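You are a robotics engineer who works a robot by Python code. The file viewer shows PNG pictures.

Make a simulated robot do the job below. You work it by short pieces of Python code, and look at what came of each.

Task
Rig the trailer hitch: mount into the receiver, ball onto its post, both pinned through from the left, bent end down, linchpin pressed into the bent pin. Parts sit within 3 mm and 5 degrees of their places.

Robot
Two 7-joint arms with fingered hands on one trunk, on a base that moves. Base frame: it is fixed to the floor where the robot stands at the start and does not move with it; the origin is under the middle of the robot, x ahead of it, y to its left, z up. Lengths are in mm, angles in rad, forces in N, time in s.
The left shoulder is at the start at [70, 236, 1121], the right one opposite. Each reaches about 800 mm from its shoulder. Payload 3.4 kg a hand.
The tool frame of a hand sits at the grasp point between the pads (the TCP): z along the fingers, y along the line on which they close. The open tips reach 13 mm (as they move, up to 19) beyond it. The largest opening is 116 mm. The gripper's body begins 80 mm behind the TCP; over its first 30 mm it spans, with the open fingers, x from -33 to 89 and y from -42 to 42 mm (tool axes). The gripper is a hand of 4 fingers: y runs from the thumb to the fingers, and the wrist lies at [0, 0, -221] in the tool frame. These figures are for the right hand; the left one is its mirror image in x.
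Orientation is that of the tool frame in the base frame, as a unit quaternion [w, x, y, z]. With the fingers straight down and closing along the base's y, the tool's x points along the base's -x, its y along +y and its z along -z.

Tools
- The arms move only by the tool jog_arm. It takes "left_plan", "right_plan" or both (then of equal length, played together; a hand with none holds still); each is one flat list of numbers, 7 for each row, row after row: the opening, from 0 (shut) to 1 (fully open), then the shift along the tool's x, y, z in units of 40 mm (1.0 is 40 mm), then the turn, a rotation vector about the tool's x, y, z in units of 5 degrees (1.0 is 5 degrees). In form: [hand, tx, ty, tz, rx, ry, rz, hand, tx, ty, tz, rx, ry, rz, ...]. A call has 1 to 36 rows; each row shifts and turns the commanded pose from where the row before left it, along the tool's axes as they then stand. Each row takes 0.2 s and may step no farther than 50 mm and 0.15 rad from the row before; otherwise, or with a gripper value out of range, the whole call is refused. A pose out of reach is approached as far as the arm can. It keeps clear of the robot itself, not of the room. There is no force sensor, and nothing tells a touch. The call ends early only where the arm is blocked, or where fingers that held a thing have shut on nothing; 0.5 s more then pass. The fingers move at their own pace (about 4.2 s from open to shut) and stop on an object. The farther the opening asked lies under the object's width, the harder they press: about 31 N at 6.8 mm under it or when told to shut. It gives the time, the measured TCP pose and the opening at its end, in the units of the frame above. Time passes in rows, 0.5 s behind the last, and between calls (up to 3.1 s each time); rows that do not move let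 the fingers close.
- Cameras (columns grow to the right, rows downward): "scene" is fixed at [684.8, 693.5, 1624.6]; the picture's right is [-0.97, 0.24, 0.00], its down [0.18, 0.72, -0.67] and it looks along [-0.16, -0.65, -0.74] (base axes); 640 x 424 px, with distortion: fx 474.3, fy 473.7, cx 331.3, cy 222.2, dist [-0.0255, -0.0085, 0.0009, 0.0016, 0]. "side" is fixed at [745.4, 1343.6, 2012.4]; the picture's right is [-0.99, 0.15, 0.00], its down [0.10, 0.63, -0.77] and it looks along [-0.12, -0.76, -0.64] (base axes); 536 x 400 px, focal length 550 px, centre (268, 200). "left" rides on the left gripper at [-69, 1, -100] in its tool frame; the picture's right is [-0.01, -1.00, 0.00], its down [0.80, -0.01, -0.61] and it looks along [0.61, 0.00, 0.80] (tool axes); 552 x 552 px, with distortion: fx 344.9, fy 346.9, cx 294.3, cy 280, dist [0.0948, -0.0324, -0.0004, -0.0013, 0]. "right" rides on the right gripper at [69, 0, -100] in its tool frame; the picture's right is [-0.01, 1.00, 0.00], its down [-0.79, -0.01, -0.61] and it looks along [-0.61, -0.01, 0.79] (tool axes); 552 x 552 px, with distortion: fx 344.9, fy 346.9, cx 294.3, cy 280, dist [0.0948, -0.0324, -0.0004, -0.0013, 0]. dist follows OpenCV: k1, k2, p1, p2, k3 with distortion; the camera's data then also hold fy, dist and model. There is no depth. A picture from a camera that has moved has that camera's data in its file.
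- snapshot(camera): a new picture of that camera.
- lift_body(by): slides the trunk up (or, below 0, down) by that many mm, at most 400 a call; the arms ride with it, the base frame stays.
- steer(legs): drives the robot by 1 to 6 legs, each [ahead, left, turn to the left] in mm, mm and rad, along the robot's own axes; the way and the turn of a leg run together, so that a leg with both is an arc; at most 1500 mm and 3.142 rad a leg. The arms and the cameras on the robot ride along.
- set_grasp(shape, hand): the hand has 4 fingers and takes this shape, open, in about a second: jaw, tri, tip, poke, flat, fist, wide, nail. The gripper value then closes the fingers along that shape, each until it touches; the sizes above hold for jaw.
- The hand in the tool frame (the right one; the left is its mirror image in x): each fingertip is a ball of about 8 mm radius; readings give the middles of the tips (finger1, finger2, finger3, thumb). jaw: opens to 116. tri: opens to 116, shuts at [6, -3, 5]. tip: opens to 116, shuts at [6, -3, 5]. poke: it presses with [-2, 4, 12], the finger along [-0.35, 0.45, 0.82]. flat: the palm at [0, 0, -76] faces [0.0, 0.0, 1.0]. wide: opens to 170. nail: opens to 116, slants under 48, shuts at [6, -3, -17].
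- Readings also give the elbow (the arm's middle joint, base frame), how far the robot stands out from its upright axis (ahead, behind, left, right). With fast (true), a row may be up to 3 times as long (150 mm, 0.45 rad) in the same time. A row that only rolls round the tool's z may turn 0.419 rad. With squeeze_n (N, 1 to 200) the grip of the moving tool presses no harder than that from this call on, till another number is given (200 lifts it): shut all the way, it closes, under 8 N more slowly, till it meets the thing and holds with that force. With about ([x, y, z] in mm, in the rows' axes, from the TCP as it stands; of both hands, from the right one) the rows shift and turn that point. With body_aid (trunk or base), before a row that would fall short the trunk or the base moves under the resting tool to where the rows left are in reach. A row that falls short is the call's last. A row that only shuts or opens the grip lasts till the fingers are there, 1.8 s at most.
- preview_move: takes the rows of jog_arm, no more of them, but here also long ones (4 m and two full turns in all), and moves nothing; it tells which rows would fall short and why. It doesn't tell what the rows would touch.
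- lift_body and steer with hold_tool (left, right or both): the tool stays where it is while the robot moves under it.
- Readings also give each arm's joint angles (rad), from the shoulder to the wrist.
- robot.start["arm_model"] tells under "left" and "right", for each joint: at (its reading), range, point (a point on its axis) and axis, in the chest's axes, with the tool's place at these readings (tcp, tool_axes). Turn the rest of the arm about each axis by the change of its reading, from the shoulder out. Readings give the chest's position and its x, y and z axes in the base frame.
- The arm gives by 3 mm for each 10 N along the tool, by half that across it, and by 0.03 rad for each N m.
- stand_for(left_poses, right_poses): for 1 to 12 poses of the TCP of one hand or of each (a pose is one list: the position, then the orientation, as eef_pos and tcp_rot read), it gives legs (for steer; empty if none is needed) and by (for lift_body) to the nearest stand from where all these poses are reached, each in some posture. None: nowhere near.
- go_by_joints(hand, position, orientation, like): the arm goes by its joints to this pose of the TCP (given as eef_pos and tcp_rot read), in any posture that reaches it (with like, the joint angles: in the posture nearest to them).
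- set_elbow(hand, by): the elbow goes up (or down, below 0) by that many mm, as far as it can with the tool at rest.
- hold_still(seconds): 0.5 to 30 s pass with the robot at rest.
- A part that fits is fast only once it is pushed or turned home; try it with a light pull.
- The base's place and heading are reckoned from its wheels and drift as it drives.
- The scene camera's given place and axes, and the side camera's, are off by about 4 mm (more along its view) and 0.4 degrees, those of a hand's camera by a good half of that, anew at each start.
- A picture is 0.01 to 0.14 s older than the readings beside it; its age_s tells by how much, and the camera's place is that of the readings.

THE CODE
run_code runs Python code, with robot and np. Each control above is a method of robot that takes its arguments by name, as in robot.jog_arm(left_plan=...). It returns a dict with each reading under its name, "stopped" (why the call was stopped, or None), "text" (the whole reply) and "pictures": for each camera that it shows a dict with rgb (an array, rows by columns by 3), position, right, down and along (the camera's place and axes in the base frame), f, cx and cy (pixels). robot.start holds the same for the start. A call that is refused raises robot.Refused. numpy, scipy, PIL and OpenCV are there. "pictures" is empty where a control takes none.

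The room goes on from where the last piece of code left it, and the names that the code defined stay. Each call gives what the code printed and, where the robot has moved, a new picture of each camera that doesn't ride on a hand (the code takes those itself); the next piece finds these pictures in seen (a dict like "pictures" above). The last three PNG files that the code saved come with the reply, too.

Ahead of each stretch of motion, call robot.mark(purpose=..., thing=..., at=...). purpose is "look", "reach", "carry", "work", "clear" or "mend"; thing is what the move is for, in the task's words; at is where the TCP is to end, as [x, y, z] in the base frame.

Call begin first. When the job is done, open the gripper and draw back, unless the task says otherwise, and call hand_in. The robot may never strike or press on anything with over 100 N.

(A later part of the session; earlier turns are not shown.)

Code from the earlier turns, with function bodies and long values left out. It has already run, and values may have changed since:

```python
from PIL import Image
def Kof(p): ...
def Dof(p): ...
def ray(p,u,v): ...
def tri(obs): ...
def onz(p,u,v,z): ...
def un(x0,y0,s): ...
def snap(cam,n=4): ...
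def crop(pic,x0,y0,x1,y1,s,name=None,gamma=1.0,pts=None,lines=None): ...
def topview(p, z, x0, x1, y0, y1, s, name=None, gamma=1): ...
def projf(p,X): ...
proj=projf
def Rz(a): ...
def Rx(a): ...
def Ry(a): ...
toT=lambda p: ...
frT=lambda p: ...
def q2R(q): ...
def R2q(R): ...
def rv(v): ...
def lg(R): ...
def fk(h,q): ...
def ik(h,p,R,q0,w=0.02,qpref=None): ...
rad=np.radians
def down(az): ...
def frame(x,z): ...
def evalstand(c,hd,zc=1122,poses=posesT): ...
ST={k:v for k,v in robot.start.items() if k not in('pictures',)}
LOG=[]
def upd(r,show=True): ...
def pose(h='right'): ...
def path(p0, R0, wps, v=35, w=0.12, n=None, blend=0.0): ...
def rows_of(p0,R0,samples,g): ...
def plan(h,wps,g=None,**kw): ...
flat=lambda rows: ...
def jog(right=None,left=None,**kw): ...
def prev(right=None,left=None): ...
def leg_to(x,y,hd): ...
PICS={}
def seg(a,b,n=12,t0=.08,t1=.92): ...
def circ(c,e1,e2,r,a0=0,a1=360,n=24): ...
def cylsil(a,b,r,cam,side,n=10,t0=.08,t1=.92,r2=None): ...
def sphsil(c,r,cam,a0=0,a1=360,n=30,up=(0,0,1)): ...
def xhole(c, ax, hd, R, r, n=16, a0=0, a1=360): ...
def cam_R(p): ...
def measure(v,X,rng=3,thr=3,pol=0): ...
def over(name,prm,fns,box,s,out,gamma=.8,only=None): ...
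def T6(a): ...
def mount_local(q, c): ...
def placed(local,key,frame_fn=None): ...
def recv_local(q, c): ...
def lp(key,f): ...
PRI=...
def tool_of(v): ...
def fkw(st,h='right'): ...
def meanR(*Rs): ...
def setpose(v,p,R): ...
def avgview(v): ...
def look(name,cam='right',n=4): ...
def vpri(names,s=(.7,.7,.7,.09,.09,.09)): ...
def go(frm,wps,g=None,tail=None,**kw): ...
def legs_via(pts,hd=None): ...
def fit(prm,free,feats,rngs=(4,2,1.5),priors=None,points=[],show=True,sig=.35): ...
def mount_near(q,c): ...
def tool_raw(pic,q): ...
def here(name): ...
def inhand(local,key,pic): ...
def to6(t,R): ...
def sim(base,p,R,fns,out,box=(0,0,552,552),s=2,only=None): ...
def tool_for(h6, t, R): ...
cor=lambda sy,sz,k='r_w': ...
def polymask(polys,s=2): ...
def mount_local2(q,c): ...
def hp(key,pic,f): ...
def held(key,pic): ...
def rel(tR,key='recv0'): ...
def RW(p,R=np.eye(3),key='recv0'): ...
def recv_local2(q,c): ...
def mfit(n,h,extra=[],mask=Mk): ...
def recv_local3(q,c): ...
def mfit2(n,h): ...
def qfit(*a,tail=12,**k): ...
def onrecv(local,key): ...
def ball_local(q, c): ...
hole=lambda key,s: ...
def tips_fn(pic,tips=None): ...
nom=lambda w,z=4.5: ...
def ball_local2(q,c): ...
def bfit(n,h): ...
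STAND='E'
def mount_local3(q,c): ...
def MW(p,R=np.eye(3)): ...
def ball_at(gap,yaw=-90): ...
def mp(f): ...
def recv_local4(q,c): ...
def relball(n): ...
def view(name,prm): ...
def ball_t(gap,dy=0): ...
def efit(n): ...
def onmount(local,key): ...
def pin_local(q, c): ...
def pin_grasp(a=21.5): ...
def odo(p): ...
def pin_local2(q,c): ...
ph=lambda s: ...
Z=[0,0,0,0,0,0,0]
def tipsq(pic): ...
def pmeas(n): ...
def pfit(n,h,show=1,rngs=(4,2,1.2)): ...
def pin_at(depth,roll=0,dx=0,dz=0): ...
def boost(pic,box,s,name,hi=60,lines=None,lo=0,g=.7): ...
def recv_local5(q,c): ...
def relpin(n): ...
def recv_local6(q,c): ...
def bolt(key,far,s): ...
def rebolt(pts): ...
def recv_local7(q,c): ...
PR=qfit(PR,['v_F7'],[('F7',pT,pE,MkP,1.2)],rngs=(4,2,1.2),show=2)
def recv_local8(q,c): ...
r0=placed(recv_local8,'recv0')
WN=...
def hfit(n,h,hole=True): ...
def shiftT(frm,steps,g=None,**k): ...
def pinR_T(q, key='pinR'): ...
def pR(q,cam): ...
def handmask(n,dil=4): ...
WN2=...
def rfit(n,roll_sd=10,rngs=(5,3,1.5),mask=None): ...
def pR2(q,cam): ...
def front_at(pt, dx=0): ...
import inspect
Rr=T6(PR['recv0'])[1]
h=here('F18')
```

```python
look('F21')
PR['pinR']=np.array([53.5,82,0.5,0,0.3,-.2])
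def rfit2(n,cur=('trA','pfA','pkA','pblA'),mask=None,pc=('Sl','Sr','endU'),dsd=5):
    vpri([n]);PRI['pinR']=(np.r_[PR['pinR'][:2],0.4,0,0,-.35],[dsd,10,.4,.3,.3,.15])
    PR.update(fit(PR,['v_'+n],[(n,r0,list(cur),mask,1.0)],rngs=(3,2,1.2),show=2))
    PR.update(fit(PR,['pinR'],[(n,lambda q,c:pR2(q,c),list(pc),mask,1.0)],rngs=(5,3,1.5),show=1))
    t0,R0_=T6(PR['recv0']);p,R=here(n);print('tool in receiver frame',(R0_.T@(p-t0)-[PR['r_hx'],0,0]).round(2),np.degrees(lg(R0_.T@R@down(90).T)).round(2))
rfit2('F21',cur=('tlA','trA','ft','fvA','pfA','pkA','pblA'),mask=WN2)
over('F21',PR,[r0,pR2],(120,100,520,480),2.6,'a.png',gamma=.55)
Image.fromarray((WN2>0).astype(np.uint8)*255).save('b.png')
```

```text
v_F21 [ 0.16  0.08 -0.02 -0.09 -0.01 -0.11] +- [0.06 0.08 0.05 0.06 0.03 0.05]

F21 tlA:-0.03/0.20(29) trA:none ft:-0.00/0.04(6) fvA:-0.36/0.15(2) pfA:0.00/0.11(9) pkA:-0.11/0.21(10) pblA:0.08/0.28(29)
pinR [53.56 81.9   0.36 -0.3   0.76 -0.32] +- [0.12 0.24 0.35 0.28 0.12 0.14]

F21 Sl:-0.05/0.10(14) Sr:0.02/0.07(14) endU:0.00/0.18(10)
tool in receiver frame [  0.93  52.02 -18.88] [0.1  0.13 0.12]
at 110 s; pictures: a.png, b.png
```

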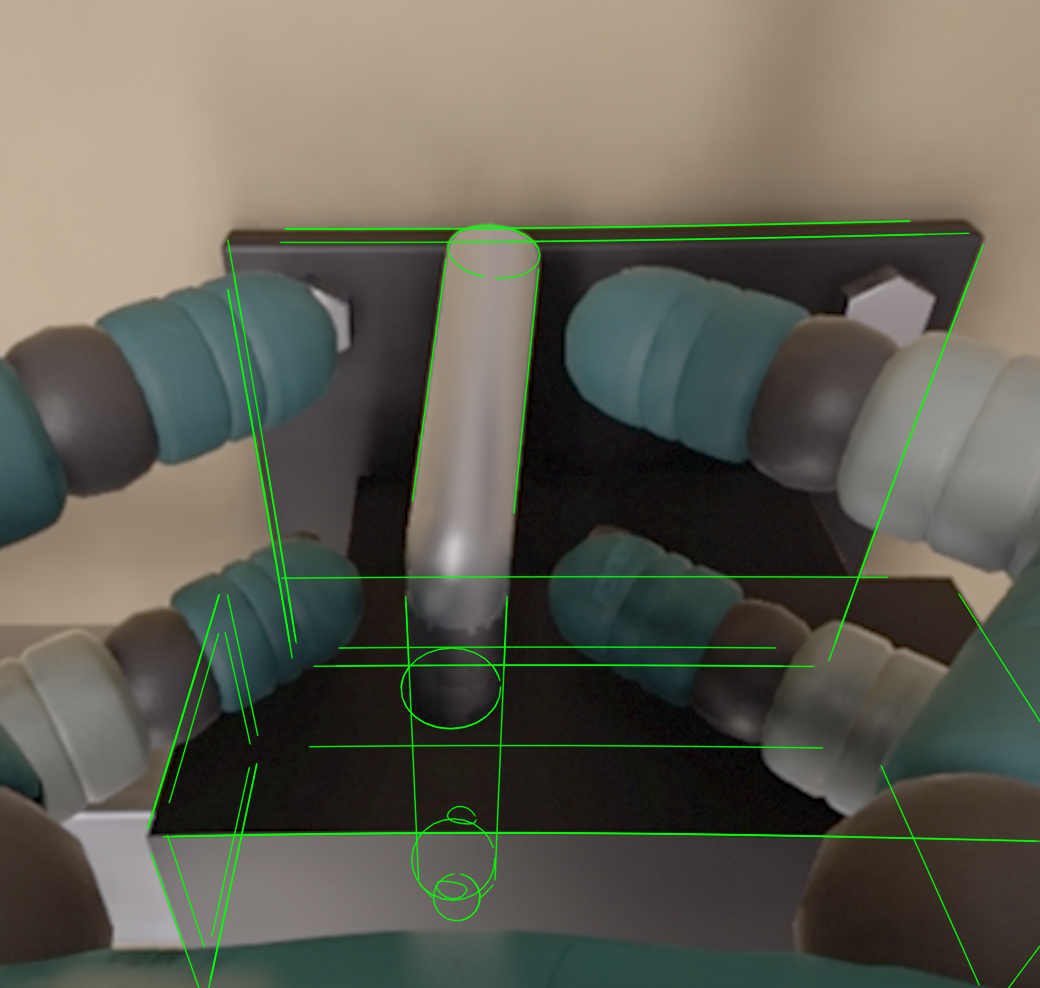

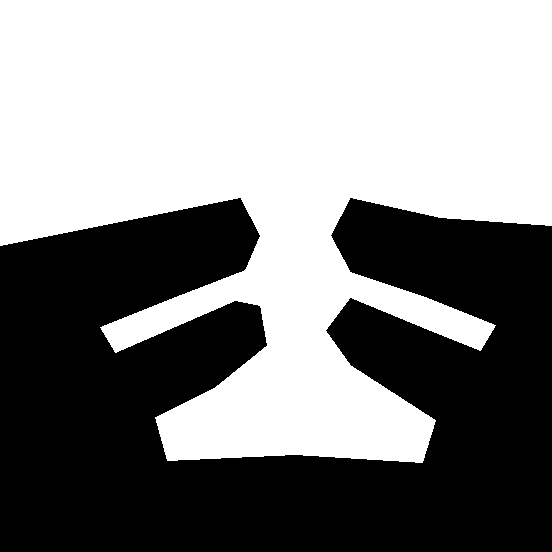

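```python
h=here('F21')
robot.mark(purpose='reach',thing='bent pin',at=odo(h[0]+Rr@[0,27.7,-25.2]))
sm=[(h[0]+Rr@(np.array([0,27.7,-25.2])*u),h[1]) for u in (.12,.38,.68,.9,1)]
jog(np.vstack([rows_of(*h,sm,0.21),Z]),squeeze_n=14)
look('F22')
PR['pinR']=np.array([53.5,90,0.4,0,0.6,-.3]);vpri(['F22'])
over('F22',PR,[r0,pR2],(120,100,520,480),2.6,'a.png',gamma=.55)
print(toT(here('F22')[0]),ST['right_fingertips'])
```

```text
stopped: None | t 112.9 R [864.6, -85.2, 789.4] [-0.003, 0.651, 0.759, 0.0] w 1.6 q [1.379, 0.264, -1.606, 0.986, -1.676, 1.396, -2.234] elb [693.3, -333.5, 1065.5] base [282.5, -179.7, 0.329] chest [287.1, -177.3, 1119.2]
[ 34.5  79.9 789.2] [[19.2, 6.2, -18.3], [-18.9, 11.7, -17.7], [-18.8, -12.1, -17.5], [18.4, -6.0, -19.6]]
at 113 s; pictures: scene, side, a.png
```

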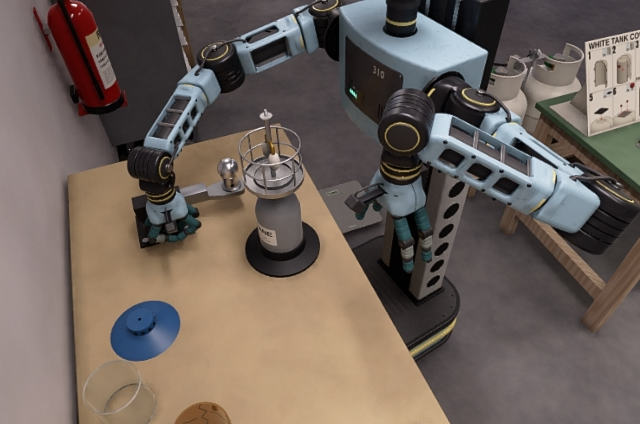

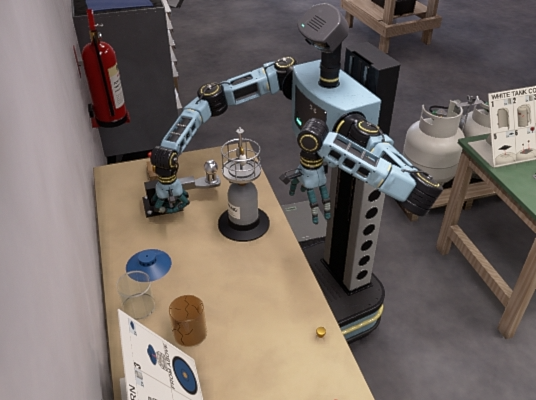

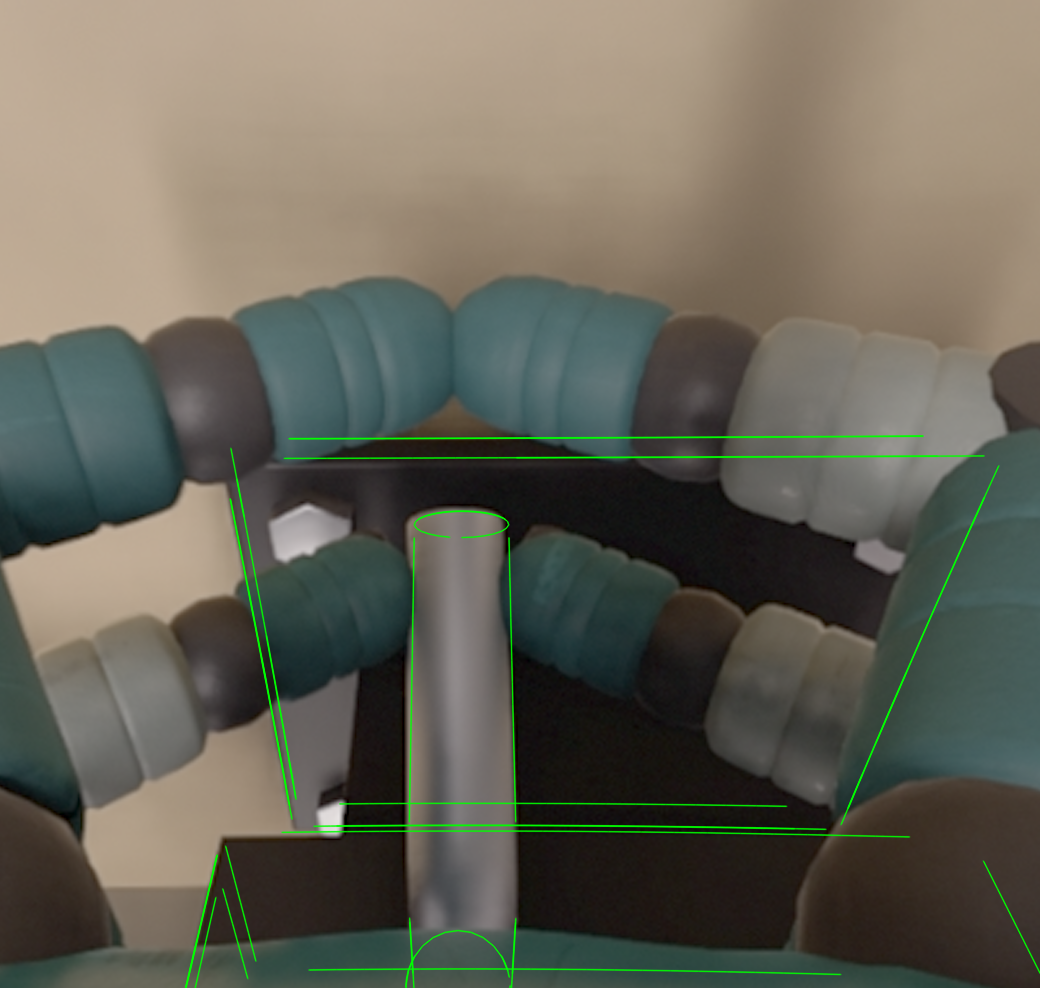

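```python
rfit2('F22',cur=('ft','fvA','pfA','pkA','pblA'),mask=WN)
h=here('F22')
robot.mark(purpose='work',thing='bent pin',at=odo(h[0]+Rr@[0.3,-19,0]))
shiftT(h,[[0.1,-3,0],[.2,-8,0],[.3,-13,0],[.3,-17,0],[.3,-19,0]],0)
look('F23')
PR['pinR']=np.array([72,90,0.4,0,0.6,-.3])
rfit2('F23',cur=('ft','fvA','pfA','pkA','pblA'),mask=WN)
over('F23',PR,[r0,pR2],(120,100,520,480),2.6,'a.png',gamma=.55)
print(toT(here('F23')[0]),ST['right_fingertips'])
```

```text
v_F22 [ 0.13  0.4  -0.5   0.01 -0.02 -0.01] +- [0.1  0.56 0.49 0.09 0.09 0.05]

F22 ft:none fvA:-0.03/0.09(6) pfA:-0.01/0.11(24) pkA:none pblA:none
pinR [51.31 91.02  0.39 -0.23  0.55 -0.35] +- [0.74 0.54 0.4  0.28 0.14 0.15]

F22 Sl:-0.02/0.11(6) Sr:-0.02/0.13(6) endU:none
tool in receiver frame [  0.16  79.98 -44.23] [0.22 0.14 0.22]
stopped: None | t 114.7 R [867.5, -103.9, 789.8] [-0.001, 0.651, 0.759, 0.0] w 2.2 q [1.381, 0.325, -1.607, 1.042, -1.677, 1.395, -2.238] elb [696.8, -350.3, 1068.0] base [282.5, -179.7, 0.329] chest [287.0, -177.3, 1119.2]
v_F23 [-0.04  0.3  -0.3   0.01 -0.01 -0.  ] +- [0.12 0.53 0.52 0.09 0.08 0.07]

F23 ft:none fvA:-0.01/0.09(11) pfA:-0.01/0.09(15) pkA:none pblA:none
pinR [69.64 89.03  0.36 -0.04  0.42 -0.35] +- [0.79 0.58 0.4  0.3  0.12 0.15]

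F23 Sl:-0.03/0.12(6) Sr:-0.14/0.42(6) endU:none
tool in receiver frame [  0.99  60.92 -44.06] [0.12 0.08 0.24]
[ 35.5  61.2 788.9] [[19.5, 6.5, -19.8], [-19.2, 12.2, -17.5], [-19.1, -12.2, -18.6], [17.8, -5.7, -18.9]]
at 115 s; pictures: scene, side, a.png
```

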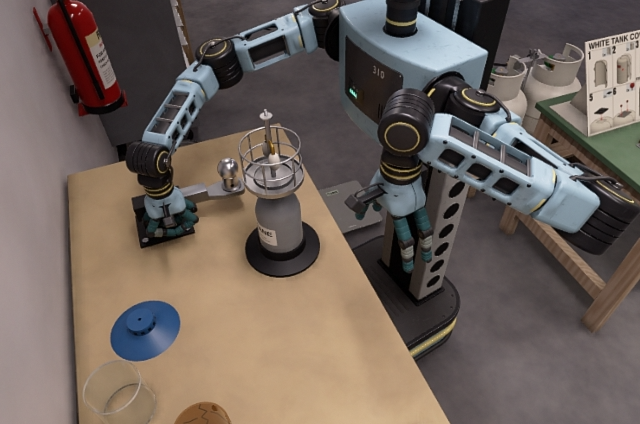

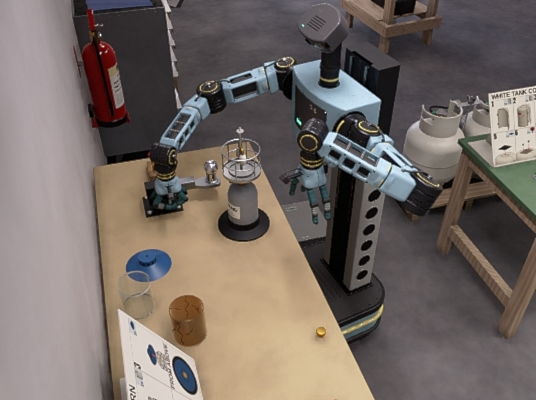

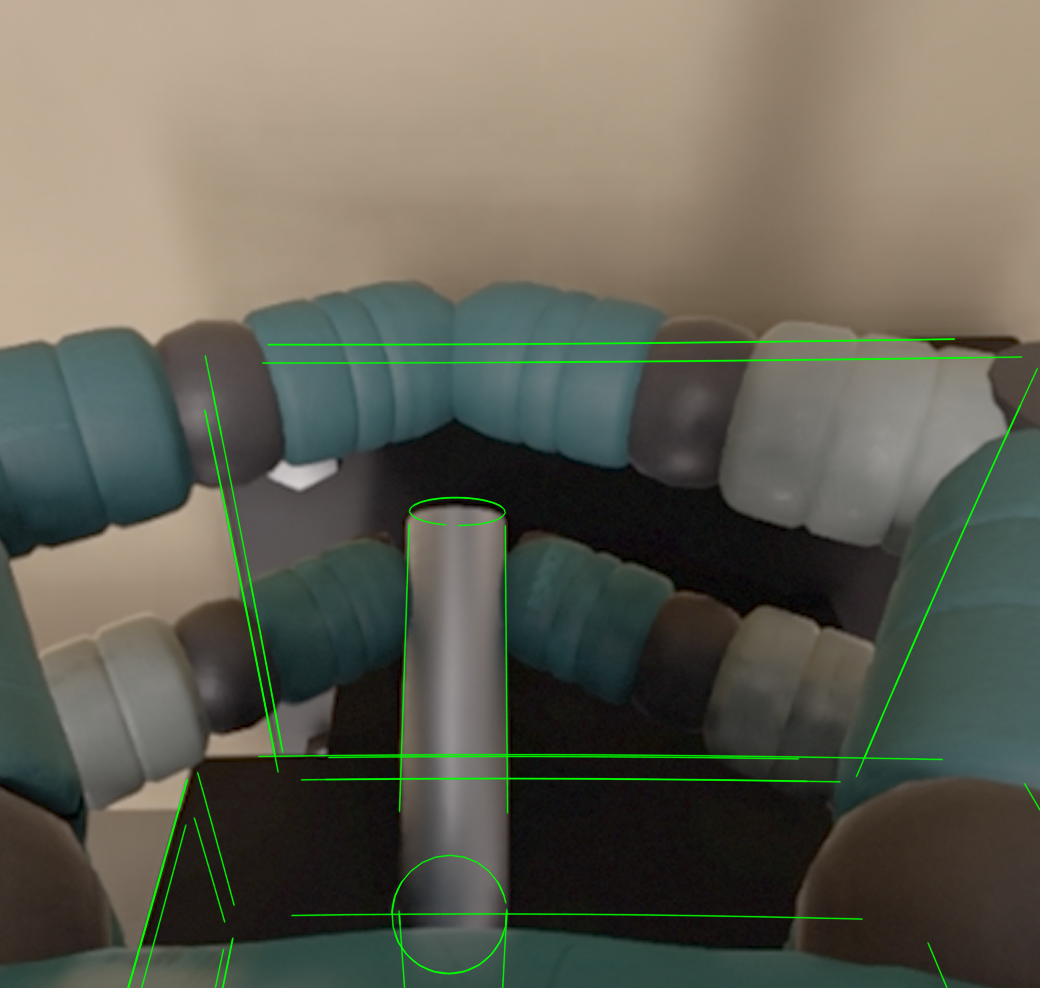

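```python
WN3=(WN>0).astype(np.uint8);WN3[280:312,270:320]=1;WN3[345:452,270:330]=1;WN3[385:450,185:425]=1;WN3[283:303,205:260]=1
for n,d in(('F22',53),('F23',71.5)):
    PR['pinR']=np.array([d,90,0.4,0,0.6,-.3]);rfit2(n,cur=('ft','fvA','pfA','pkA','pblA'),mask=WN3)
print(list(r0(PR,np.array([800,0,900.])).keys()))
a=crop(PICS['F22'],220,270,370,470,4,gamma=.5);b=crop(PICS['F23'],220,270,370,470,4,gamma=.5)
Image.fromarray(np.hstack([a,b])).save('a.png')
```

```text
v_F22 [ 0.12  0.41 -0.51  0.01 -0.02 -0.  ] +- [0.1  0.56 0.49 0.09 0.09 0.05]

F22 ft:none fvA:-0.03/0.09(6) pfA:-0.01/0.10(24) pkA:none pblA:none
pinR [52.31 91.36  0.35 -0.24  0.6  -0.31] +- [0.13 0.28 0.35 0.28 0.12 0.14]

F22 Sl:-0.08/0.17(9) Sr:0.02/0.23(10) endU:0.01/0.10(10)
tool in receiver frame [  0.15  79.99 -44.24] [0.22 0.14 0.23]
v_F23 [ 0.18  1.21  0.92 -0.   -0.09  0.01] +- [0.08 0.38 0.18 0.09 0.07 0.07]

F23 ft:none fvA:-0.03/0.14(12) pfA:-0.02/0.09(15) pkA:-0.30/0.30(2) pblA:none
pinR [71.22 89.12  0.08 -0.06  0.76 -0.21] +- [0.14 0.31 0.38 0.3  0.07 0.14]

F23 Sl:-0.34/0.15(9) Sr:0.47/0.38(9) endU:0.02/0.09(10)
tool in receiver frame [  1.34  61.79 -42.85] [ 0.1  -0.    0.25]
['tl', 'bl', 'fvl', 'kvl', 'ivl', 'holel', 'pl', 'pbl', 'tr', 'br', 'fvr', 'kvr', 'ivr', 'holer', 'pr', 'pbr', 'ft', 'fb', 'kt', 'it', 'ib', 'pf', 'pbf', 'pk', 'pbfl', 'pbfr', 'fvl2', 'fvr2', 'ful', 'pkl', 'tnl', 'fur', 'pkr', 'tnr', 'pfr', 'pbfr2', 'pnr', 'hU', 'tl2', 'fv3', 'pf3', 'pk3', 'hS', 'hS2', 'pkk', 'pkl2', 'pfA', 'pkA', 'pblA', 'fvA', 'tlA', 'trA']
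at 115 s; pictures: a.png
```

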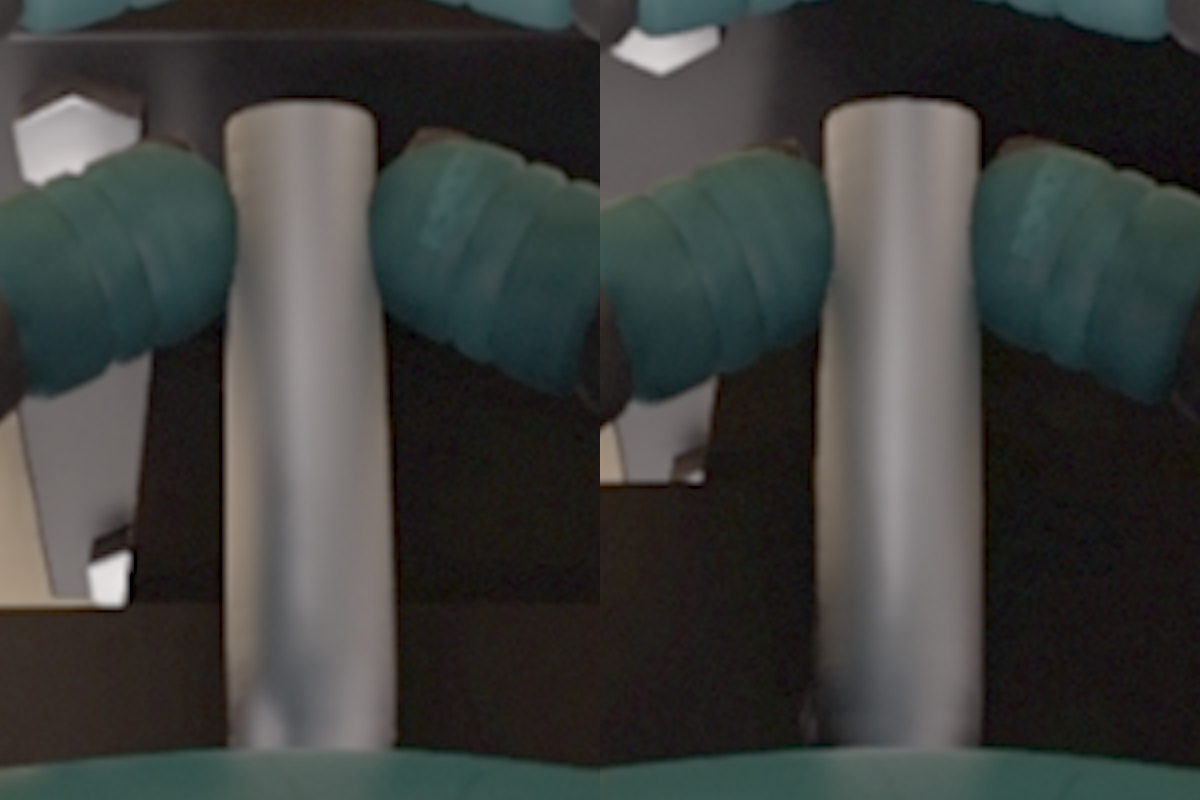

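```python
PR['v_F23']=np.zeros(6);WN3[283:303,205:260]=(WN>0)[283:303,205:260]
PR['pinR']=np.array([71.5,90,0.4,0,0.6,-.3]);rfit2('F23',cur=('ft','fvA','pfA'),mask=WN3)
pt=frT([63,-200,805])
res_=[]
for n in PICS:
    try:
        v=view(n,PR);uv=proj(v,pt[None])[0];d=(pt-v['position']);dist=np.linalg.norm(d)
        if d@v['along']>0 and 0<uv[0]<v['rgb'].shape[1] and 0<uv[1]<v['rgb'].shape[0]: res_.append((dist/v['f'],n,uv.round(),toT(v['position'])))
    except Exception as e: print(n,e)
for r_ in sorted(res_,key=lambda a:a[0]): print(r_)
```

```text
v_F23 [-0.04  0.29 -0.29  0.01 -0.01 -0.  ] +- [0.12 0.53 0.52 0.09 0.08 0.07]

F23 ft:none fvA:-0.01/0.09(11) pfA:-0.01/0.09(15)
pinR [71.13 89.28  0.15 -0.04  0.49 -0.27] +- [0.14 0.3  0.38 0.3  0.07 0.14]

F23 Sl:-0.14/0.14(9) Sr:0.16/0.41(9) endU:0.01/0.10(10)
tool in receiver frame [  0.99  60.92 -44.06] [0.12 0.08 0.24]
(np.float64(0.975950739254532), 'F14', array([339., 516.]), array([ 34.5, 116.4, 916.2]))
(np.float64(0.9764090494940315), 'F19', array([333., 525.]), array([ 35.6, 118.1, 912.1]))
(np.float64(0.9767223358152427), 'F20', array([332., 524.]), array([ 35.7, 118.1, 912.4]))
(np.float64(0.977111452941969), 'F21', array([333., 523.]), array([ 36. , 118.3, 912.2]))
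(np.float64(0.9779781389782225), 'F13', array([338., 515.]), array([ 34.5, 116.7, 917.5]))
(np.float64(0.9874624453572048), 'B9', array([ 30., 297.]), array([-119.7,   -3.3, 1014.5]))
(np.float64(1.0043403333623444), 'B5', array([  5., 460.]), array([-192.6,   -2.5,  930.1]))
(np.float64(1.0175529423307113), 'F12', array([334., 524.]), array([ 34.8, 131.3, 917.2]))
(np.float64(1.0194888239713276), 'B4', array([ 14., 467.]), array([-199.6,   -3. ,  930.9]))
(np.float64(1.026318344026573), 'F11', array([335., 528.]), array([ 33.5, 134.7, 916.4]))
(np.float64(1.0293185132225364), 'B3', array([ 18., 471.]), array([-204.5,   -3.1,  930.2]))
(np.float64(1.037386658642666), 'F18', array([331., 535.]), array([ 35.4, 140.1, 912.7]))
(np.float64(1.0580993077044558), 'F10', array([333., 525.]), array([ 35.7, 145.8, 918.3]))
(np.float64(1.0700060404149474), 'F16', array([332., 546.]), array([ 34. , 153. , 908.8]))
(np.float64(1.0709820979482492), 'F17', array([331., 550.]), array([ 35.1, 153.8, 907.3]))
(np.float64(1.0912522581672202), 'B2', array([139., 398.]), array([-227. ,  -60.9, 1000.4]))
(np.float64(1.1543818213049564), 'F15', array([323., 549.]), array([ 38.6, 182.5, 912.7]))
(np.float64(1.895566415409897), 'R0', array([245., 394.]), array([-449.9,  -32.6, 1174.2]))
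(np.float64(1.9465519202456134), 'R1', array([235., 484.]), array([-526.4,  -10.8, 1064.9]))
(np.float64(2.870309484711528), 'S0', array([147., 163.]), array([ -22.8,  885.5, 1622.2]))
(np.float64(2.870309484711528), 'SA5', array([147., 163.]), array([ -22.8,  885.5, 1622.2]))
(np.float64(2.870309484711528), 'SB1', array([147., 163.]), array([ -22.8,  885.5, 1622.2]))
(np.float64(2.870309484711528), 'SB2', array([147., 163.]), array([ -22.8,  885.5, 1622.2]))
(np.float64(2.870309484711528), 'SB3', array([147., 163.]), array([ -22.8,  885.5, 1622.2]))
(np.float64(2.870309484711528), 'SB4', array([147., 163.]), array([ -22.8,  885.5, 1622.2]))
(np.float64(2.870309484711528), 'SB5', array([147., 163.]), array([ -22.8,  885.5, 1622.2]))
(np.float64(2.870309484711528), 'SB6', array([147., 163.]), array([ -22.8,  885.5, 1622.2]))
(np.float64(2.870309484711528), 'SB7', array([147., 163.]), array([ -22.8,  885.5, 1622.2]))
(np.float64(2.870309484711528), 'SB9', array([147., 163.]), array([ -22.8,  885.5, 1622.2]))
(np.float64(2.870309484711528), 'SC3', array([147., 163.]), array([ -22.8,  885.5, 1622.2]))
(np.float64(2.870309484711528), 'SE2', array([147., 163.]), array([ -22.8,  885.5, 1622.2]))
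(np.float64(2.870309484711528), 'SE3', array([147., 163.]), array([ -22.8,  885.5, 1622.2]))
(np.float64(2.870309484711528), 'SE4', array([147., 163.]), array([ -22.8,  885.5, 1622.2]))
(np.float64(2.870309484711528), 'SF1', array([147., 163.]), array([ -22.8,  885.5, 1622.2]))
(np.float64(2.870309484711528), 'SF2', array([147., 163.]), array([ -22.8,  885.5, 1622.2]))
(np.float64(2.870309484711528), 'SF10', array([147., 163.]), array([ -22.8,  885.5, 1622.2]))
(np.float64(2.870309484711528), 'SF14', array([147., 163.]), array([ -22.8,  885.5, 1622.2]))
(np.float64(2.870309484711528), 'SF15', array([147., 163.]), array([ -22.8,  885.5, 1622.2]))
(np.float64(3.829384450224218), 'D0', array([151., 164.]), array([ 131.5, 1522. , 2012.4]))
(np.float64(3.829384450224218), 'DC3', array([151., 164.]), array([ 131.5, 1522. , 2012.4]))
at 115 s; pictures: none, as the robot has not moved
```

```python
ims=[]
for n in('B2','B9','R0'):
    v=view(n,PR);uv=proj(v,pt[None])[0];w_=40 if n!='R0' else 20
    u0=max(uv[0]-w_,0)
    ims.append(crop(v,u0,uv[1]-w_,u0+2*w_,uv[1]+w_,480/(2*w_),gamma=.7,pts=np.array([frT([63,-220,822]),frT([63,-170,828])]))[:479,:479])
Image.fromarray(np.hstack(ims)).save('a.png')
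ims=[]
for n in('S0','D0'):
    v=view(n,PR);uv=proj(v,pt[None])[0];w_=25
    ims.append(crop(v,uv[0]-w_,uv[1]-w_,uv[0]+w_,uv[1]+w_,12,gamma=.7,pts=np.array([frT([63,-220,822]),frT([63,-170,828])]))[:599,:599])
Image.fromarray(np.hstack(ims)).save('b.png')
```

```text
at 115 s; pictures: a.png, b.png
```

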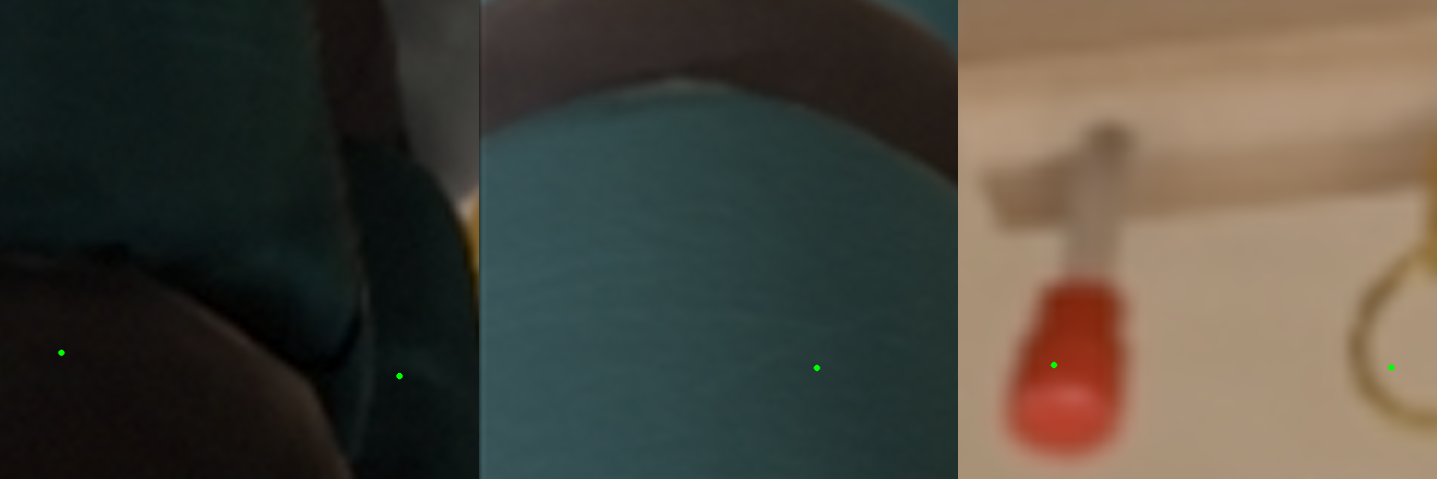

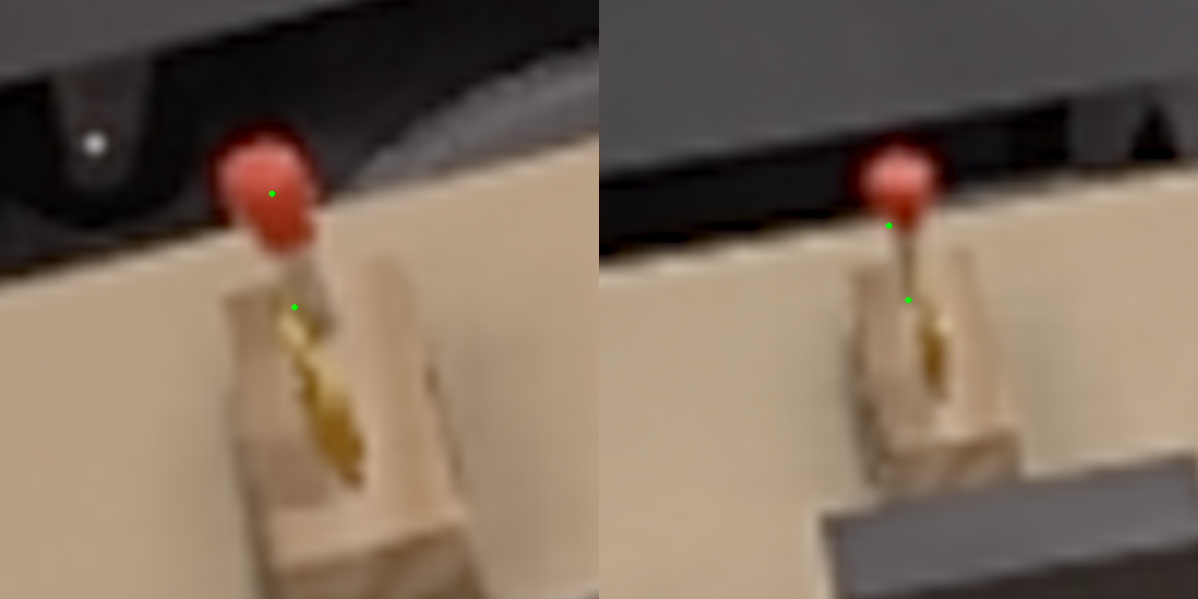

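```python
def pickR(az,al):
    # hand tilted al degrees from straight down toward azimuth az (T frame), camera up
    return Rr@Rz(rad(az))@Ry(rad(-al))@down(0)
print((Rr.T@pickR(0,80)).round(2))
KP=np.array([-19,0,4.7])
def at_pinch(pt,R,back=0): return (np.array(pt)-R@(KP+[0,0,back]),R)
h=here('F23')
knob=frT([63,-218,822])
for az,al in((0,80),(20,80),(35,80)):
    R_=pickR(az,al)
    wps=[(h[0]+[0,0,90],h[1]),(frT([20,-40,920]),Rr@Rz(rad(55))@Ry(rad(-20))@down(0)),at_pinch(knob,R_,60),at_pinch(knob,R_)]
    rows=rows_of(*h,path(*h,wps,v=40,w=.135,blend=1.5),0.3);print(az,al,len(rows))
    r=prev(rows)
print({k:v for k,v in r.items() if k not in('text','pictures')})
```

```text
[[ 0.17  0.    0.98]
 [-0.   -1.   -0.  ]
 [ 0.98 -0.   -0.17]]
0 80 22
every row is in reach
right fingertips at the last pose, as now bent (base frame): [[921.0, -385.0, 863.0], [917.0, -391.0, 825.0], [914.0, -368.0, 825.0], [920.0, -374.0, 862.0]]
20 80 20
every row is in reach
right fingertips at the last pose, as now bent (base frame): [[925.0, -391.0, 863.0], [923.0, -397.0, 825.0], [912.0, -377.0, 825.0], [920.0, -381.0, 862.0]]
35 80 20
every row is in reach
right fingertips at the last pose, as now bent (base frame): [[929.0, -393.0, 863.0], [929.0, -400.0, 825.0], [913.0, -383.0, 825.0], [922.0, -385.0, 862.0]]
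{'stopped': None, 'every row is in reach': '', 'right fingertips at the last pose, as now bent (base frame)': [[929.0, -393.0, 863.0], [929.0, -400.0, 825.0], [913.0, -383.0, 825.0], [922.0, -385.0, 862.0]]}
at 115 s; pictures: scene, side
```

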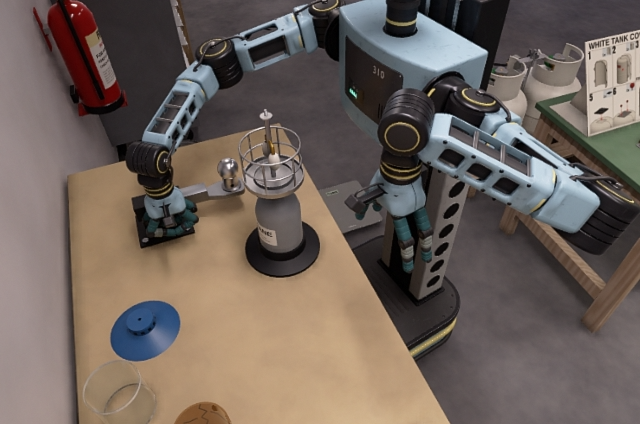

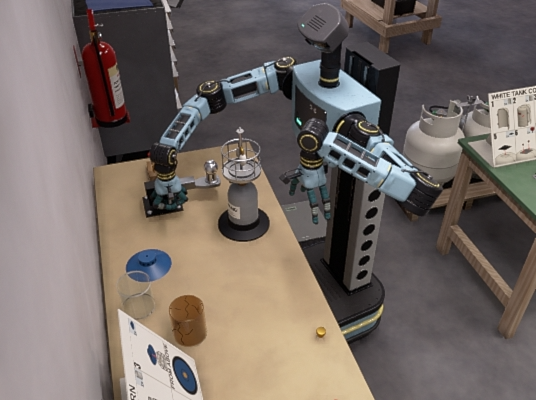

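```python
def to_chest(p,R):
    d=PR['od_'+STAND];Ro_=Rz(-rad(d[2]));Ca=np.array(ST['chest axes']).T;Cp=np.array(ST['chest position'])
    return Ca.T@(np.array(odo(p))-Cp),Ca.T@Ro_@R
def from_chest(p):
    Ca=np.array(ST['chest axes']).T;Cp=np.array(ST['chest position']);po=Ca@p+Cp
    d=PR['od_'+STAND];t=np.array([700,0,0.]);return t+Rz(rad(d[2]))@(po-t)+[d[0],d[1],0]
def track(samples,q=None,show=3):
    q=np.array(ST['right_joint angles']) if q is None else q
    for i,(p,R) in enumerate(samples):
        q,ep,er,pts=ik('right',*to_chest(p,R),q)
        if i%show==0 or i==len(samples)-1: print(i,q.round(2),round(ep,1),round(er,1),'elb',toT(from_chest(pts[3])).round(),'wr',toT(from_chest(pts[5])).round())
    return q
for az,al in((-10,80),(0,80),(20,80),(35,80),(0,70)):
    R_=pickR(az,al)
    wps=[(h[0]+[0,0,90],h[1]),(frT([20,-40,920]),Rr@Rz(rad(55))@Ry(rad(-20))@down(0)),at_pinch(knob,R_,60),at_pinch(knob,R_),at_pinch(knob+[0,0,50],R_)]
    print(az,al);track(path(*h,wps,v=40,w=.135,blend=0))
```

```text
-10 80
0 [ 1.4   0.32 -1.6   1.04 -1.67  1.42 -2.24] 0.0 0.0 elb [-172. -157. 1073.] wr [  36.   61. 1024.]
3 [ 1.52  0.46 -1.53  1.22 -1.61  1.52 -2.12] 0.0 0.0 elb [-172. -192. 1107.] wr [  30.   36. 1106.]
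6 [ 1.53  0.81 -1.51  1.57 -1.57  1.36 -1.79] 0.0 0.0 elb [-205. -282. 1114.] wr [  -2.  -56. 1122.]
9 [ 1.5   1.13 -1.52  1.88 -1.71  1.11 -1.47] 0.0 0.0 elb [-261. -350. 1112.] wr [ -57. -124. 1110.]
12 [ 1.41  1.38 -1.61  2.16 -2.24  0.84 -0.96] 0.0 0.0 elb [-319. -389. 1106.] wr [-126. -159. 1057.]
15 [-0.24  0.77  0.03  2.27 -2.86  0.97 -1.15] 0.2 0.2 elb [-427. -336.  924.] wr [-178. -174.  992.]
18 [-0.19 -0.4   0.44  2.22 -2.84  0.66 -2.21] 0.0 0.0 elb [-482.  -55.  863.] wr [-207. -173.  920.]
21 [-0.02 -0.32  0.5   1.95 -2.86  0.44 -2.13] 0.0 0.0 elb [-435.  -68.  856.] wr [-153. -180.  888.]
23 [ 0.06 -0.4   0.56  2.05 -2.86  0.58 -2.21] 1.1 0.8 elb [-418.  -46.  864.] wr [-154. -183.  928.]
0 80
0 [ 1.4   0.32 -1.6   1.04 -1.67  1.42 -2.24] 0.0 0.0 elb [-172. -157. 1073.] wr [  36.   61. 1024.]
3 [ 1.52  0.46 -1.53  1.22 -1.6   1.52 -2.12] 0.0 0.0 elb [-172. -192. 1107.] wr [  30.   36. 1106.]
6 [ 1.53  0.81 -1.51  1.57 -1.57  1.36 -1.79] 0.0 0.0 elb [-206. -283. 1114.] wr [  -2.  -57. 1122.]
9 [ 1.5   1.15 -1.53  1.89 -1.7   1.09 -1.49] 0.0 0.0 elb [-266. -355. 1112.] wr [ -58. -132. 1108.]
12 [ 1.39  1.44 -1.63  2.16 -2.22  0.73 -1.02] 0.0 0.0 elb [-335. -397. 1108.] wr [-129. -180. 1049.]
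15 [ 2.14  1.66 -2.57  2.24 -2.86  0.56 -0.45] 9.5 4.9 elb [-388. -412. 1096.] wr [-174. -219.  998.]
18 [ 2.19  2.12 -2.57  2.23 -2.86  0.36 -0.68] 43.0 15.3 elb [-489. -398. 1026.] wr [-213. -282.  969.]
21 [ 2.23  1.72 -2.57  2.08 -2.86  0.48 -0.32] 36.1 18.2 elb [-400. -414. 1086.] wr [-144. -267. 1005.]
22 [ 2.26  1.75 -2.57  2.1  -2.86  0.5  -0.34] 33.7 16.9 elb [-404. -414. 1081.] wr [-147. -266. 1011.]
20 80
0 [ 1.4   0.32 -1.6   1.04 -1.67  1.42 -2.24] 0.0 0.0 elb [-172. -157. 1073.] wr [  36.   61. 1024.]
3 [ 1.52  0.45 -1.53  1.21 -1.61  1.52 -2.13] 0.0 0.0 elb [-172. -190. 1107.] wr [  30.   38. 1105.]
6 [ 1.53  0.8  -1.51  1.56 -1.57  1.37 -1.8 ] 0.0 0.0 elb [-204. -280. 1113.] wr [  -0.  -52. 1122.]
9 [ 1.5   1.16 -1.53  1.86 -1.64  1.08 -1.58] 0.0 0.0 elb [-267. -356. 1112.] wr [ -52. -140. 1108.]
12 [ 1.38  1.52 -1.64  2.08 -1.91  0.55 -1.41] 0.0 0.0 elb [-353. -404. 1110.] wr [-119. -222. 1041.]
15 [ 2.1   1.79 -2.57  2.07 -2.86  0.12 -0.64] 2.3 0.9 elb [-422. -415. 1077.] wr [-171. -284.  961.]
18 [ 1.76  1.5  -2.57  1.85 -1.37 -0.65 -1.91] 0.0 0.0 elb [-358. -405. 1103.] wr [-170. -303.  885.]
21 [ 1.84  1.54 -2.47  1.89 -1.25 -0.47 -2.02] 0.0 0.0 elb [-365. -407. 1105.] wr [-143. -293.  930.]
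35 80
0 [ 1.4   0.32 -1.6   1.04 -1.67  1.42 -2.24] 0.0 0.0 elb [-172. -157. 1073.] wr [  36.   61. 1024.]
3 [ 1.52  0.45 -1.53  1.22 -1.61  1.52 -2.12] 0.0 0.0 elb [-172. -191. 1107.] wr [  30.   37. 1106.]
6 [ 1.53  0.8  -1.51  1.56 -1.57  1.36 -1.79] 0.0 0.0 elb [-204. -281. 1113.] wr [  -1.  -54. 1122.]
9 [ 1.49  1.19 -1.53  1.86 -1.59  1.04 -1.65] 0.0 0.0 elb [-274. -361. 1112.] wr [ -51. -154. 1103.]
12 [ 1.36  1.56 -1.66  1.98 -1.45  0.44 -1.93] 0.0 0.0 elb [-363. -407. 1111.] wr [-108. -262. 1027.]
15 [ 2.16  1.86 -2.57  1.9  -0.56  0.27 -3.  ] 11.4 4.3 elb [-433. -414. 1066.] wr [-157. -343.  957.]
18 [ 2.13  1.69 -2.57  1.86 -0.39  0.12 -3.  ] 35.3 14.3 elb [-396. -414. 1091.] wr [-131. -326.  968.]
20 [ 2.22  1.75 -2.57  1.87 -0.41  0.17 -3.  ] 24.5 9.6 elb [-407. -414. 1081.] wr [-130. -333.  984.]
0 70
0 [ 1.4   0.32 -1.6   1.04 -1.67  1.42 -2.24] 0.0 0.0 elb [-172. -157. 1073.] wr [  36.   61. 1024.]
3 [ 1.52  0.46 -1.53  1.23 -1.6   1.52 -2.12] 0.0 0.0 elb [-172. -193. 1107.] wr [  30.   35. 1106.]
6 [ 1.53  0.82 -1.51  1.57 -1.57  1.36 -1.78] 0.0 0.0 elb [-206. -284. 1114.] wr [  -2.  -58. 1122.]
9 [ 1.5   1.15 -1.52  1.89 -1.7   1.1  -1.47] 0.0 0.0 elb [-266. -355. 1112.] wr [ -58. -133. 1108.]
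12 [ 1.4   1.44 -1.61  2.15 -2.18  0.78 -1.01] 0.0 0.0 elb [-333. -396. 1108.] wr [-124. -181. 1055.]
15 [ 2.15  1.62 -2.57  2.24 -2.86  0.65 -0.35] 4.3 2.5 elb [-380. -411. 1101.] wr [-170. -213. 1001.]
18 [ 2.15  1.65 -2.57  2.12 -2.86  0.6  -0.23] 23.7 13.6 elb [-387. -412. 1096.] wr [-152. -248.  992.]
21 [-0.05  0.12  0.36  2.07 -2.86  0.85 -1.69] 0.0 0.0 elb [-422. -185.  849.] wr [-143. -218.  967.]
at 115 s; pictures: none, as the robot has not moved
```

```python
a=crop(view('S0',PR),60,0,260,200,3,gamma=.6);b=crop(view('D0',PR),40,0,240,200,3,gamma=.6)
Image.fromarray(np.hstack([a,b])).save('a.png')
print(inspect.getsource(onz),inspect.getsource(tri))
```

```text
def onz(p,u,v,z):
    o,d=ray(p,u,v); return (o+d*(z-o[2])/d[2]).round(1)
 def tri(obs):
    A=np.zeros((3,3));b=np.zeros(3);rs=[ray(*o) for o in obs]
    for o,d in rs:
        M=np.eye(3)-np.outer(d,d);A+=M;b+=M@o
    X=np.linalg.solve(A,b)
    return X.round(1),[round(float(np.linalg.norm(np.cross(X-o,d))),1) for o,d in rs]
at 115 s; pictures: a.png
```

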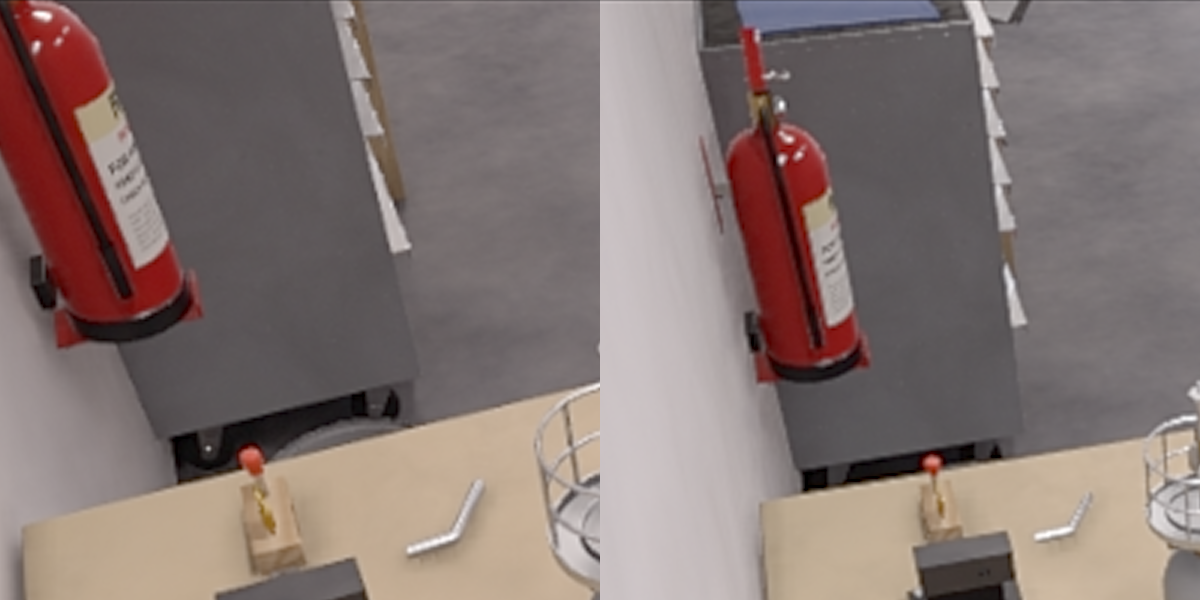

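```python
vS,vD=view('S0',PR),view('D0',PR)
X_,e_=tri([(vS,60+418/3,375/3),(vD,40+422/3,432/3)]);print('cart corner',toT(X_),e_)
X_,e_=tri([(vS,60+135/3,338/3),(vD,40+218/3,380/3)]);print('ext bottom',toT(X_),e_)
q0=np.array(ST['right_joint angles'])
for az,al in((15,80),(22,80),(28,80)):
    R_=pickR(az,al)
    for pose in (at_pinch(knob+[0,0,40],R_,70),at_pinch(knob,R_,40),at_pinch(knob,R_),at_pinch(knob+[0,0,50],R_)):
        q,ep,er,pts=ik('right',*to_chest(*pose),np.array([1.2,1.4,-1.9,1.9,-1.5,-.5,-1.8]))
        print(az,q.round(2),round(ep,1),round(er,1),'elb',toT(from_chest(pts[3])).round(),'wr',toT(from_chest(pts[5])).round())
for l in LOG[-70::6]: print(l['time'],l['right_joint angles'],l['right_elbow'][2],l['right_eef_pos'][2])
```

```text
cart corner [ -149.4 -1031.7   317.7] [3.9, 3.9]
ext bottom [ 182.4 -764.   647.8] [5.4, 5.4]
15 [ 1.18  1.76 -1.9   2.13 -1.17 -0.59 -2.18] 0.0 0.0 elb [-420. -418. 1121.] wr [-216. -292.  932.]
15 [ 1.15  1.55 -1.95  1.94 -1.19 -0.68 -2.11] 0.0 0.0 elb [-370. -408. 1097.] wr [-187. -285.  887.]
15 [ 1.17  1.42 -1.93  1.82 -1.13 -0.66 -2.11] 0.0 0.0 elb [-339. -396. 1085.] wr [-149. -275.  880.]
15 [ 1.24  1.54 -1.86  1.94 -1.   -0.54 -2.26] 0.0 0.0 elb [-364. -407. 1101.] wr [-149. -275.  930.]
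22 [ 1.18  1.77 -1.89  2.03 -1.57 -0.49 -1.79] 0.0 0.0 elb [-424. -418. 1123.] wr [-204. -326.  932.]
22 [ 1.16  1.57 -1.95  1.86 -1.51 -0.6  -1.82] 0.0 0.0 elb [-374. -410. 1100.] wr [-177. -315.  887.]
22 [ 1.17  1.44 -1.93  1.74 -1.44 -0.58 -1.84] 0.0 0.0 elb [-342. -398. 1087.] wr [-140. -300.  880.]
22 [ 1.24  1.56 -1.86  1.87 -1.37 -0.44 -1.91] 0.0 0.0 elb [-368. -408. 1102.] wr [-140. -300.  930.]
28 [ 1.2   1.77 -1.88  1.93 -1.96 -0.49 -1.41] 0.0 0.0 elb [-422. -418. 1122.] wr [-192. -353.  932.]
28 [ 1.16  1.56 -1.94  1.77 -1.82 -0.58 -1.53] 0.0 0.0 elb [-373. -409. 1100.] wr [-166. -339.  887.]
28 [ 1.18  1.44 -1.92  1.67 -1.75 -0.56 -1.55] 0.0 0.0 elb [-342. -398. 1087.] wr [-131. -321.  880.]
28 [ 1.25  1.55 -1.85  1.79 -1.78 -0.41 -1.53] 0.0 0.0 elb [-367. -408. 1102.] wr [-131. -321.  930.]
3.5 [1.703, 1.269, -1.482, 2.168, -1.415, 1.726, 2.484] 1135.6 967.6
17.6 [1.59, 1.78, -1.522, 2.485, -1.525, 1.616, 0.991] 1121.0 913.5
31.7 [1.442, 0.789, -1.611, 1.833, -1.709, 1.443, 2.793] 1093.4 834.5
46.0 [1.414, 0.668, -1.646, 1.794, -1.733, 1.431, 2.482] 1084.7 814.2
62.3 [1.503, 0.838, -1.595, 2.046, -1.656, 1.532, 1.388] 1107.7 867.9
75.2 [1.356, 1.143, -1.651, 1.927, -1.754, 1.344, -1.147] 1088.3 791.2
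86.7 [1.258, 1.19, -1.686, 1.948, -1.841, 1.239, -1.628] 1076.1 750.8
96.4 [1.428, 0.344, -1.59, 1.098, -1.663, 1.436, -2.197] 1082.8 819.3
107.6 [1.421, 0.302, -1.592, 1.044, -1.66, 1.44, -2.218] 1077.4 814.7
at 115 s; pictures: none, as the robot has not moved
```

```python
Rp=pickR(22,77)
qa=ik('right',*to_chest(h[0]+[0,0,125],h[1]),q0)[0]
pre=at_pinch(knob+[0,0,30],Rp,85)
qb=ik('right',*to_chest(*pre),np.array([1.2,1.75,-1.85,2.0,-1.5,-.5,-1.8]))[0]
print(qa.round(2),qb.round(2))
for u in np.linspace(0,1,11):
    p_,R_,pts=fk('right',qa+(qb-qa)*u)
    tp=[toT(from_chest(p_+R_@[sx*33,sy*74,13])) for sx in(-1,1) for sy in(-1,1)]
    print(round(u,1),toT(from_chest(p_)).round(),'lowest',min(tp,key=lambda a:a[2]).round(),'wr',toT(from_chest(pts[5])).round())
```

```text
[ 1.56  0.36 -1.5   1.11 -1.6   1.62 -2.22] [ 1.18  1.83 -1.87  2.07 -1.57 -0.43 -1.79]
0.0 [ 36.  61. 914.] lowest [110.  28. 901.] wr [  36.   61. 1135.]
0.1 [ 60.  37. 887.] lowest [-16.  12. 864.] wr [  41.   11. 1106.]
0.2 [ 76.   9. 863.] lowest [  1.  -5. 833.] wr [  38.  -39. 1076.]
0.3 [ 86. -20. 845.] lowest [ 12. -23. 808.] wr [  27.  -89. 1047.]
0.4 [ 88. -51. 832.] lowest [ 18. -43. 790.] wr [   9. -136. 1020.]
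0.5 [ 84. -83. 824.] lowest [ 18. -63. 780.] wr [ -16. -180.  996.]
0.6 [  74. -116.  823.] lowest [ 13. -84. 778.] wr [ -48. -221.  976.]
0.7 [  58. -149.  830.] lowest [   5. -105.  785.] wr [ -85. -257.  960.]
0.8 [  38. -182.  843.] lowest [  -7. -128.  800.] wr [-126. -287.  948.]
0.9 [  14. -216.  863.] lowest [ -21. -152.  824.] wr [-170. -312.  942.]
1.0 [ -14. -249.  891.] lowest [ -37. -178.  856.] wr [-214. -330.  941.]
at 115 s; pictures: none, as the robot has not moved
```

```python
up1=(h[0]+Rr@[0,0,115],h[1])
mid1=(frT([20,-50,925]),pickR(68,8))
mid2=(frT([-30,-215,935]),pickR(28,38))
pre=at_pinch(knob+[0,0,15],Rp,75)
q_=track(path(*h,[up1,mid1,mid2],v=40,w=.135,blend=0))
qb=ik('right',*to_chest(*pre),np.array([1.2,1.75,-1.85,2.0,-1.5,-.5,-1.8]))[0];qa=q_
print(qa.round(2),qb.round(2))
for u in np.linspace(0,1,6):
    p_,R_,pts=fk('right',qa+(qb-qa)*u)
    tp=[toT(from_chest(p_+R_@[sx*33,sy*74,13])) for sx in(-1,1) for sy in(-1,1)]
    print(round(u,1),toT(from_chest(p_)).round(),[a.round() for a in tp[:2]],'wr',toT(from_chest(pts[5])).round())
```

```text
0 [ 1.4   0.32 -1.6   1.04 -1.67  1.42 -2.24] 0.0 0.0 elb [-172. -156. 1073.] wr [  36.   61. 1023.]
3 [ 1.55  0.36 -1.51  1.12 -1.61  1.6  -2.21] 0.0 0.0 elb [-169. -166. 1116.] wr [  36.   60. 1125.]
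6 [ 1.56  0.81 -1.49  1.51 -1.54  1.52 -1.91] 0.0 0.0 elb [-205. -282. 1121.] wr [  11.  -68. 1143.]
9 [ 1.54  1.24 -1.49  1.87 -1.57  1.28 -1.68] 0.0 0.0 elb [-285. -369. 1120.] wr [ -54. -170. 1137.]
12 [ 1.51  1.64 -1.52  2.11 -1.63  0.98 -1.51] 0.0 0.0 elb [-385. -413. 1121.] wr [-125. -253. 1118.]
14 [ 1.49  1.77 -1.54  2.17 -1.65  0.87 -1.46] 0.0 0.0 elb [-421. -418. 1123.] wr [-150. -279. 1110.]
[ 1.49  1.77 -1.54  2.17 -1.65  0.87 -1.46] [ 1.16  1.75 -1.89  2.01 -1.54 -0.47 -1.82]
0.0 [ -30. -215.  935.] [array([ -81., -158.,  904.]), array([ -11., -289.,  904.])] wr [-150. -279. 1110.]
0.2 [ -15. -202.  917.] [array([ -64., -143.,  887.]), array([  10., -272.,  881.])] wr [-150. -287. 1070.]
0.4 [  -4. -198.  902.] [array([ -49., -137.,  873.]), array([  25., -265.,  864.])] wr [-155. -295. 1032.]
0.6 [   2. -205.  890.] [array([ -38., -140.,  860.]), array([  34., -270.,  851.])] wr [-166. -305.  993.]
0.8 [   2. -221.  881.] [array([ -30., -153.,  848.]), array([  35., -286.,  843.])] wr [-183. -315.  957.]
1.0 [  -5. -245.  874.] [array([ -28., -175.,  838.]), array([  28., -312.,  838.])] wr [-205. -326.  923.]
at 115 s; pictures: none, as the robot has not moved
```

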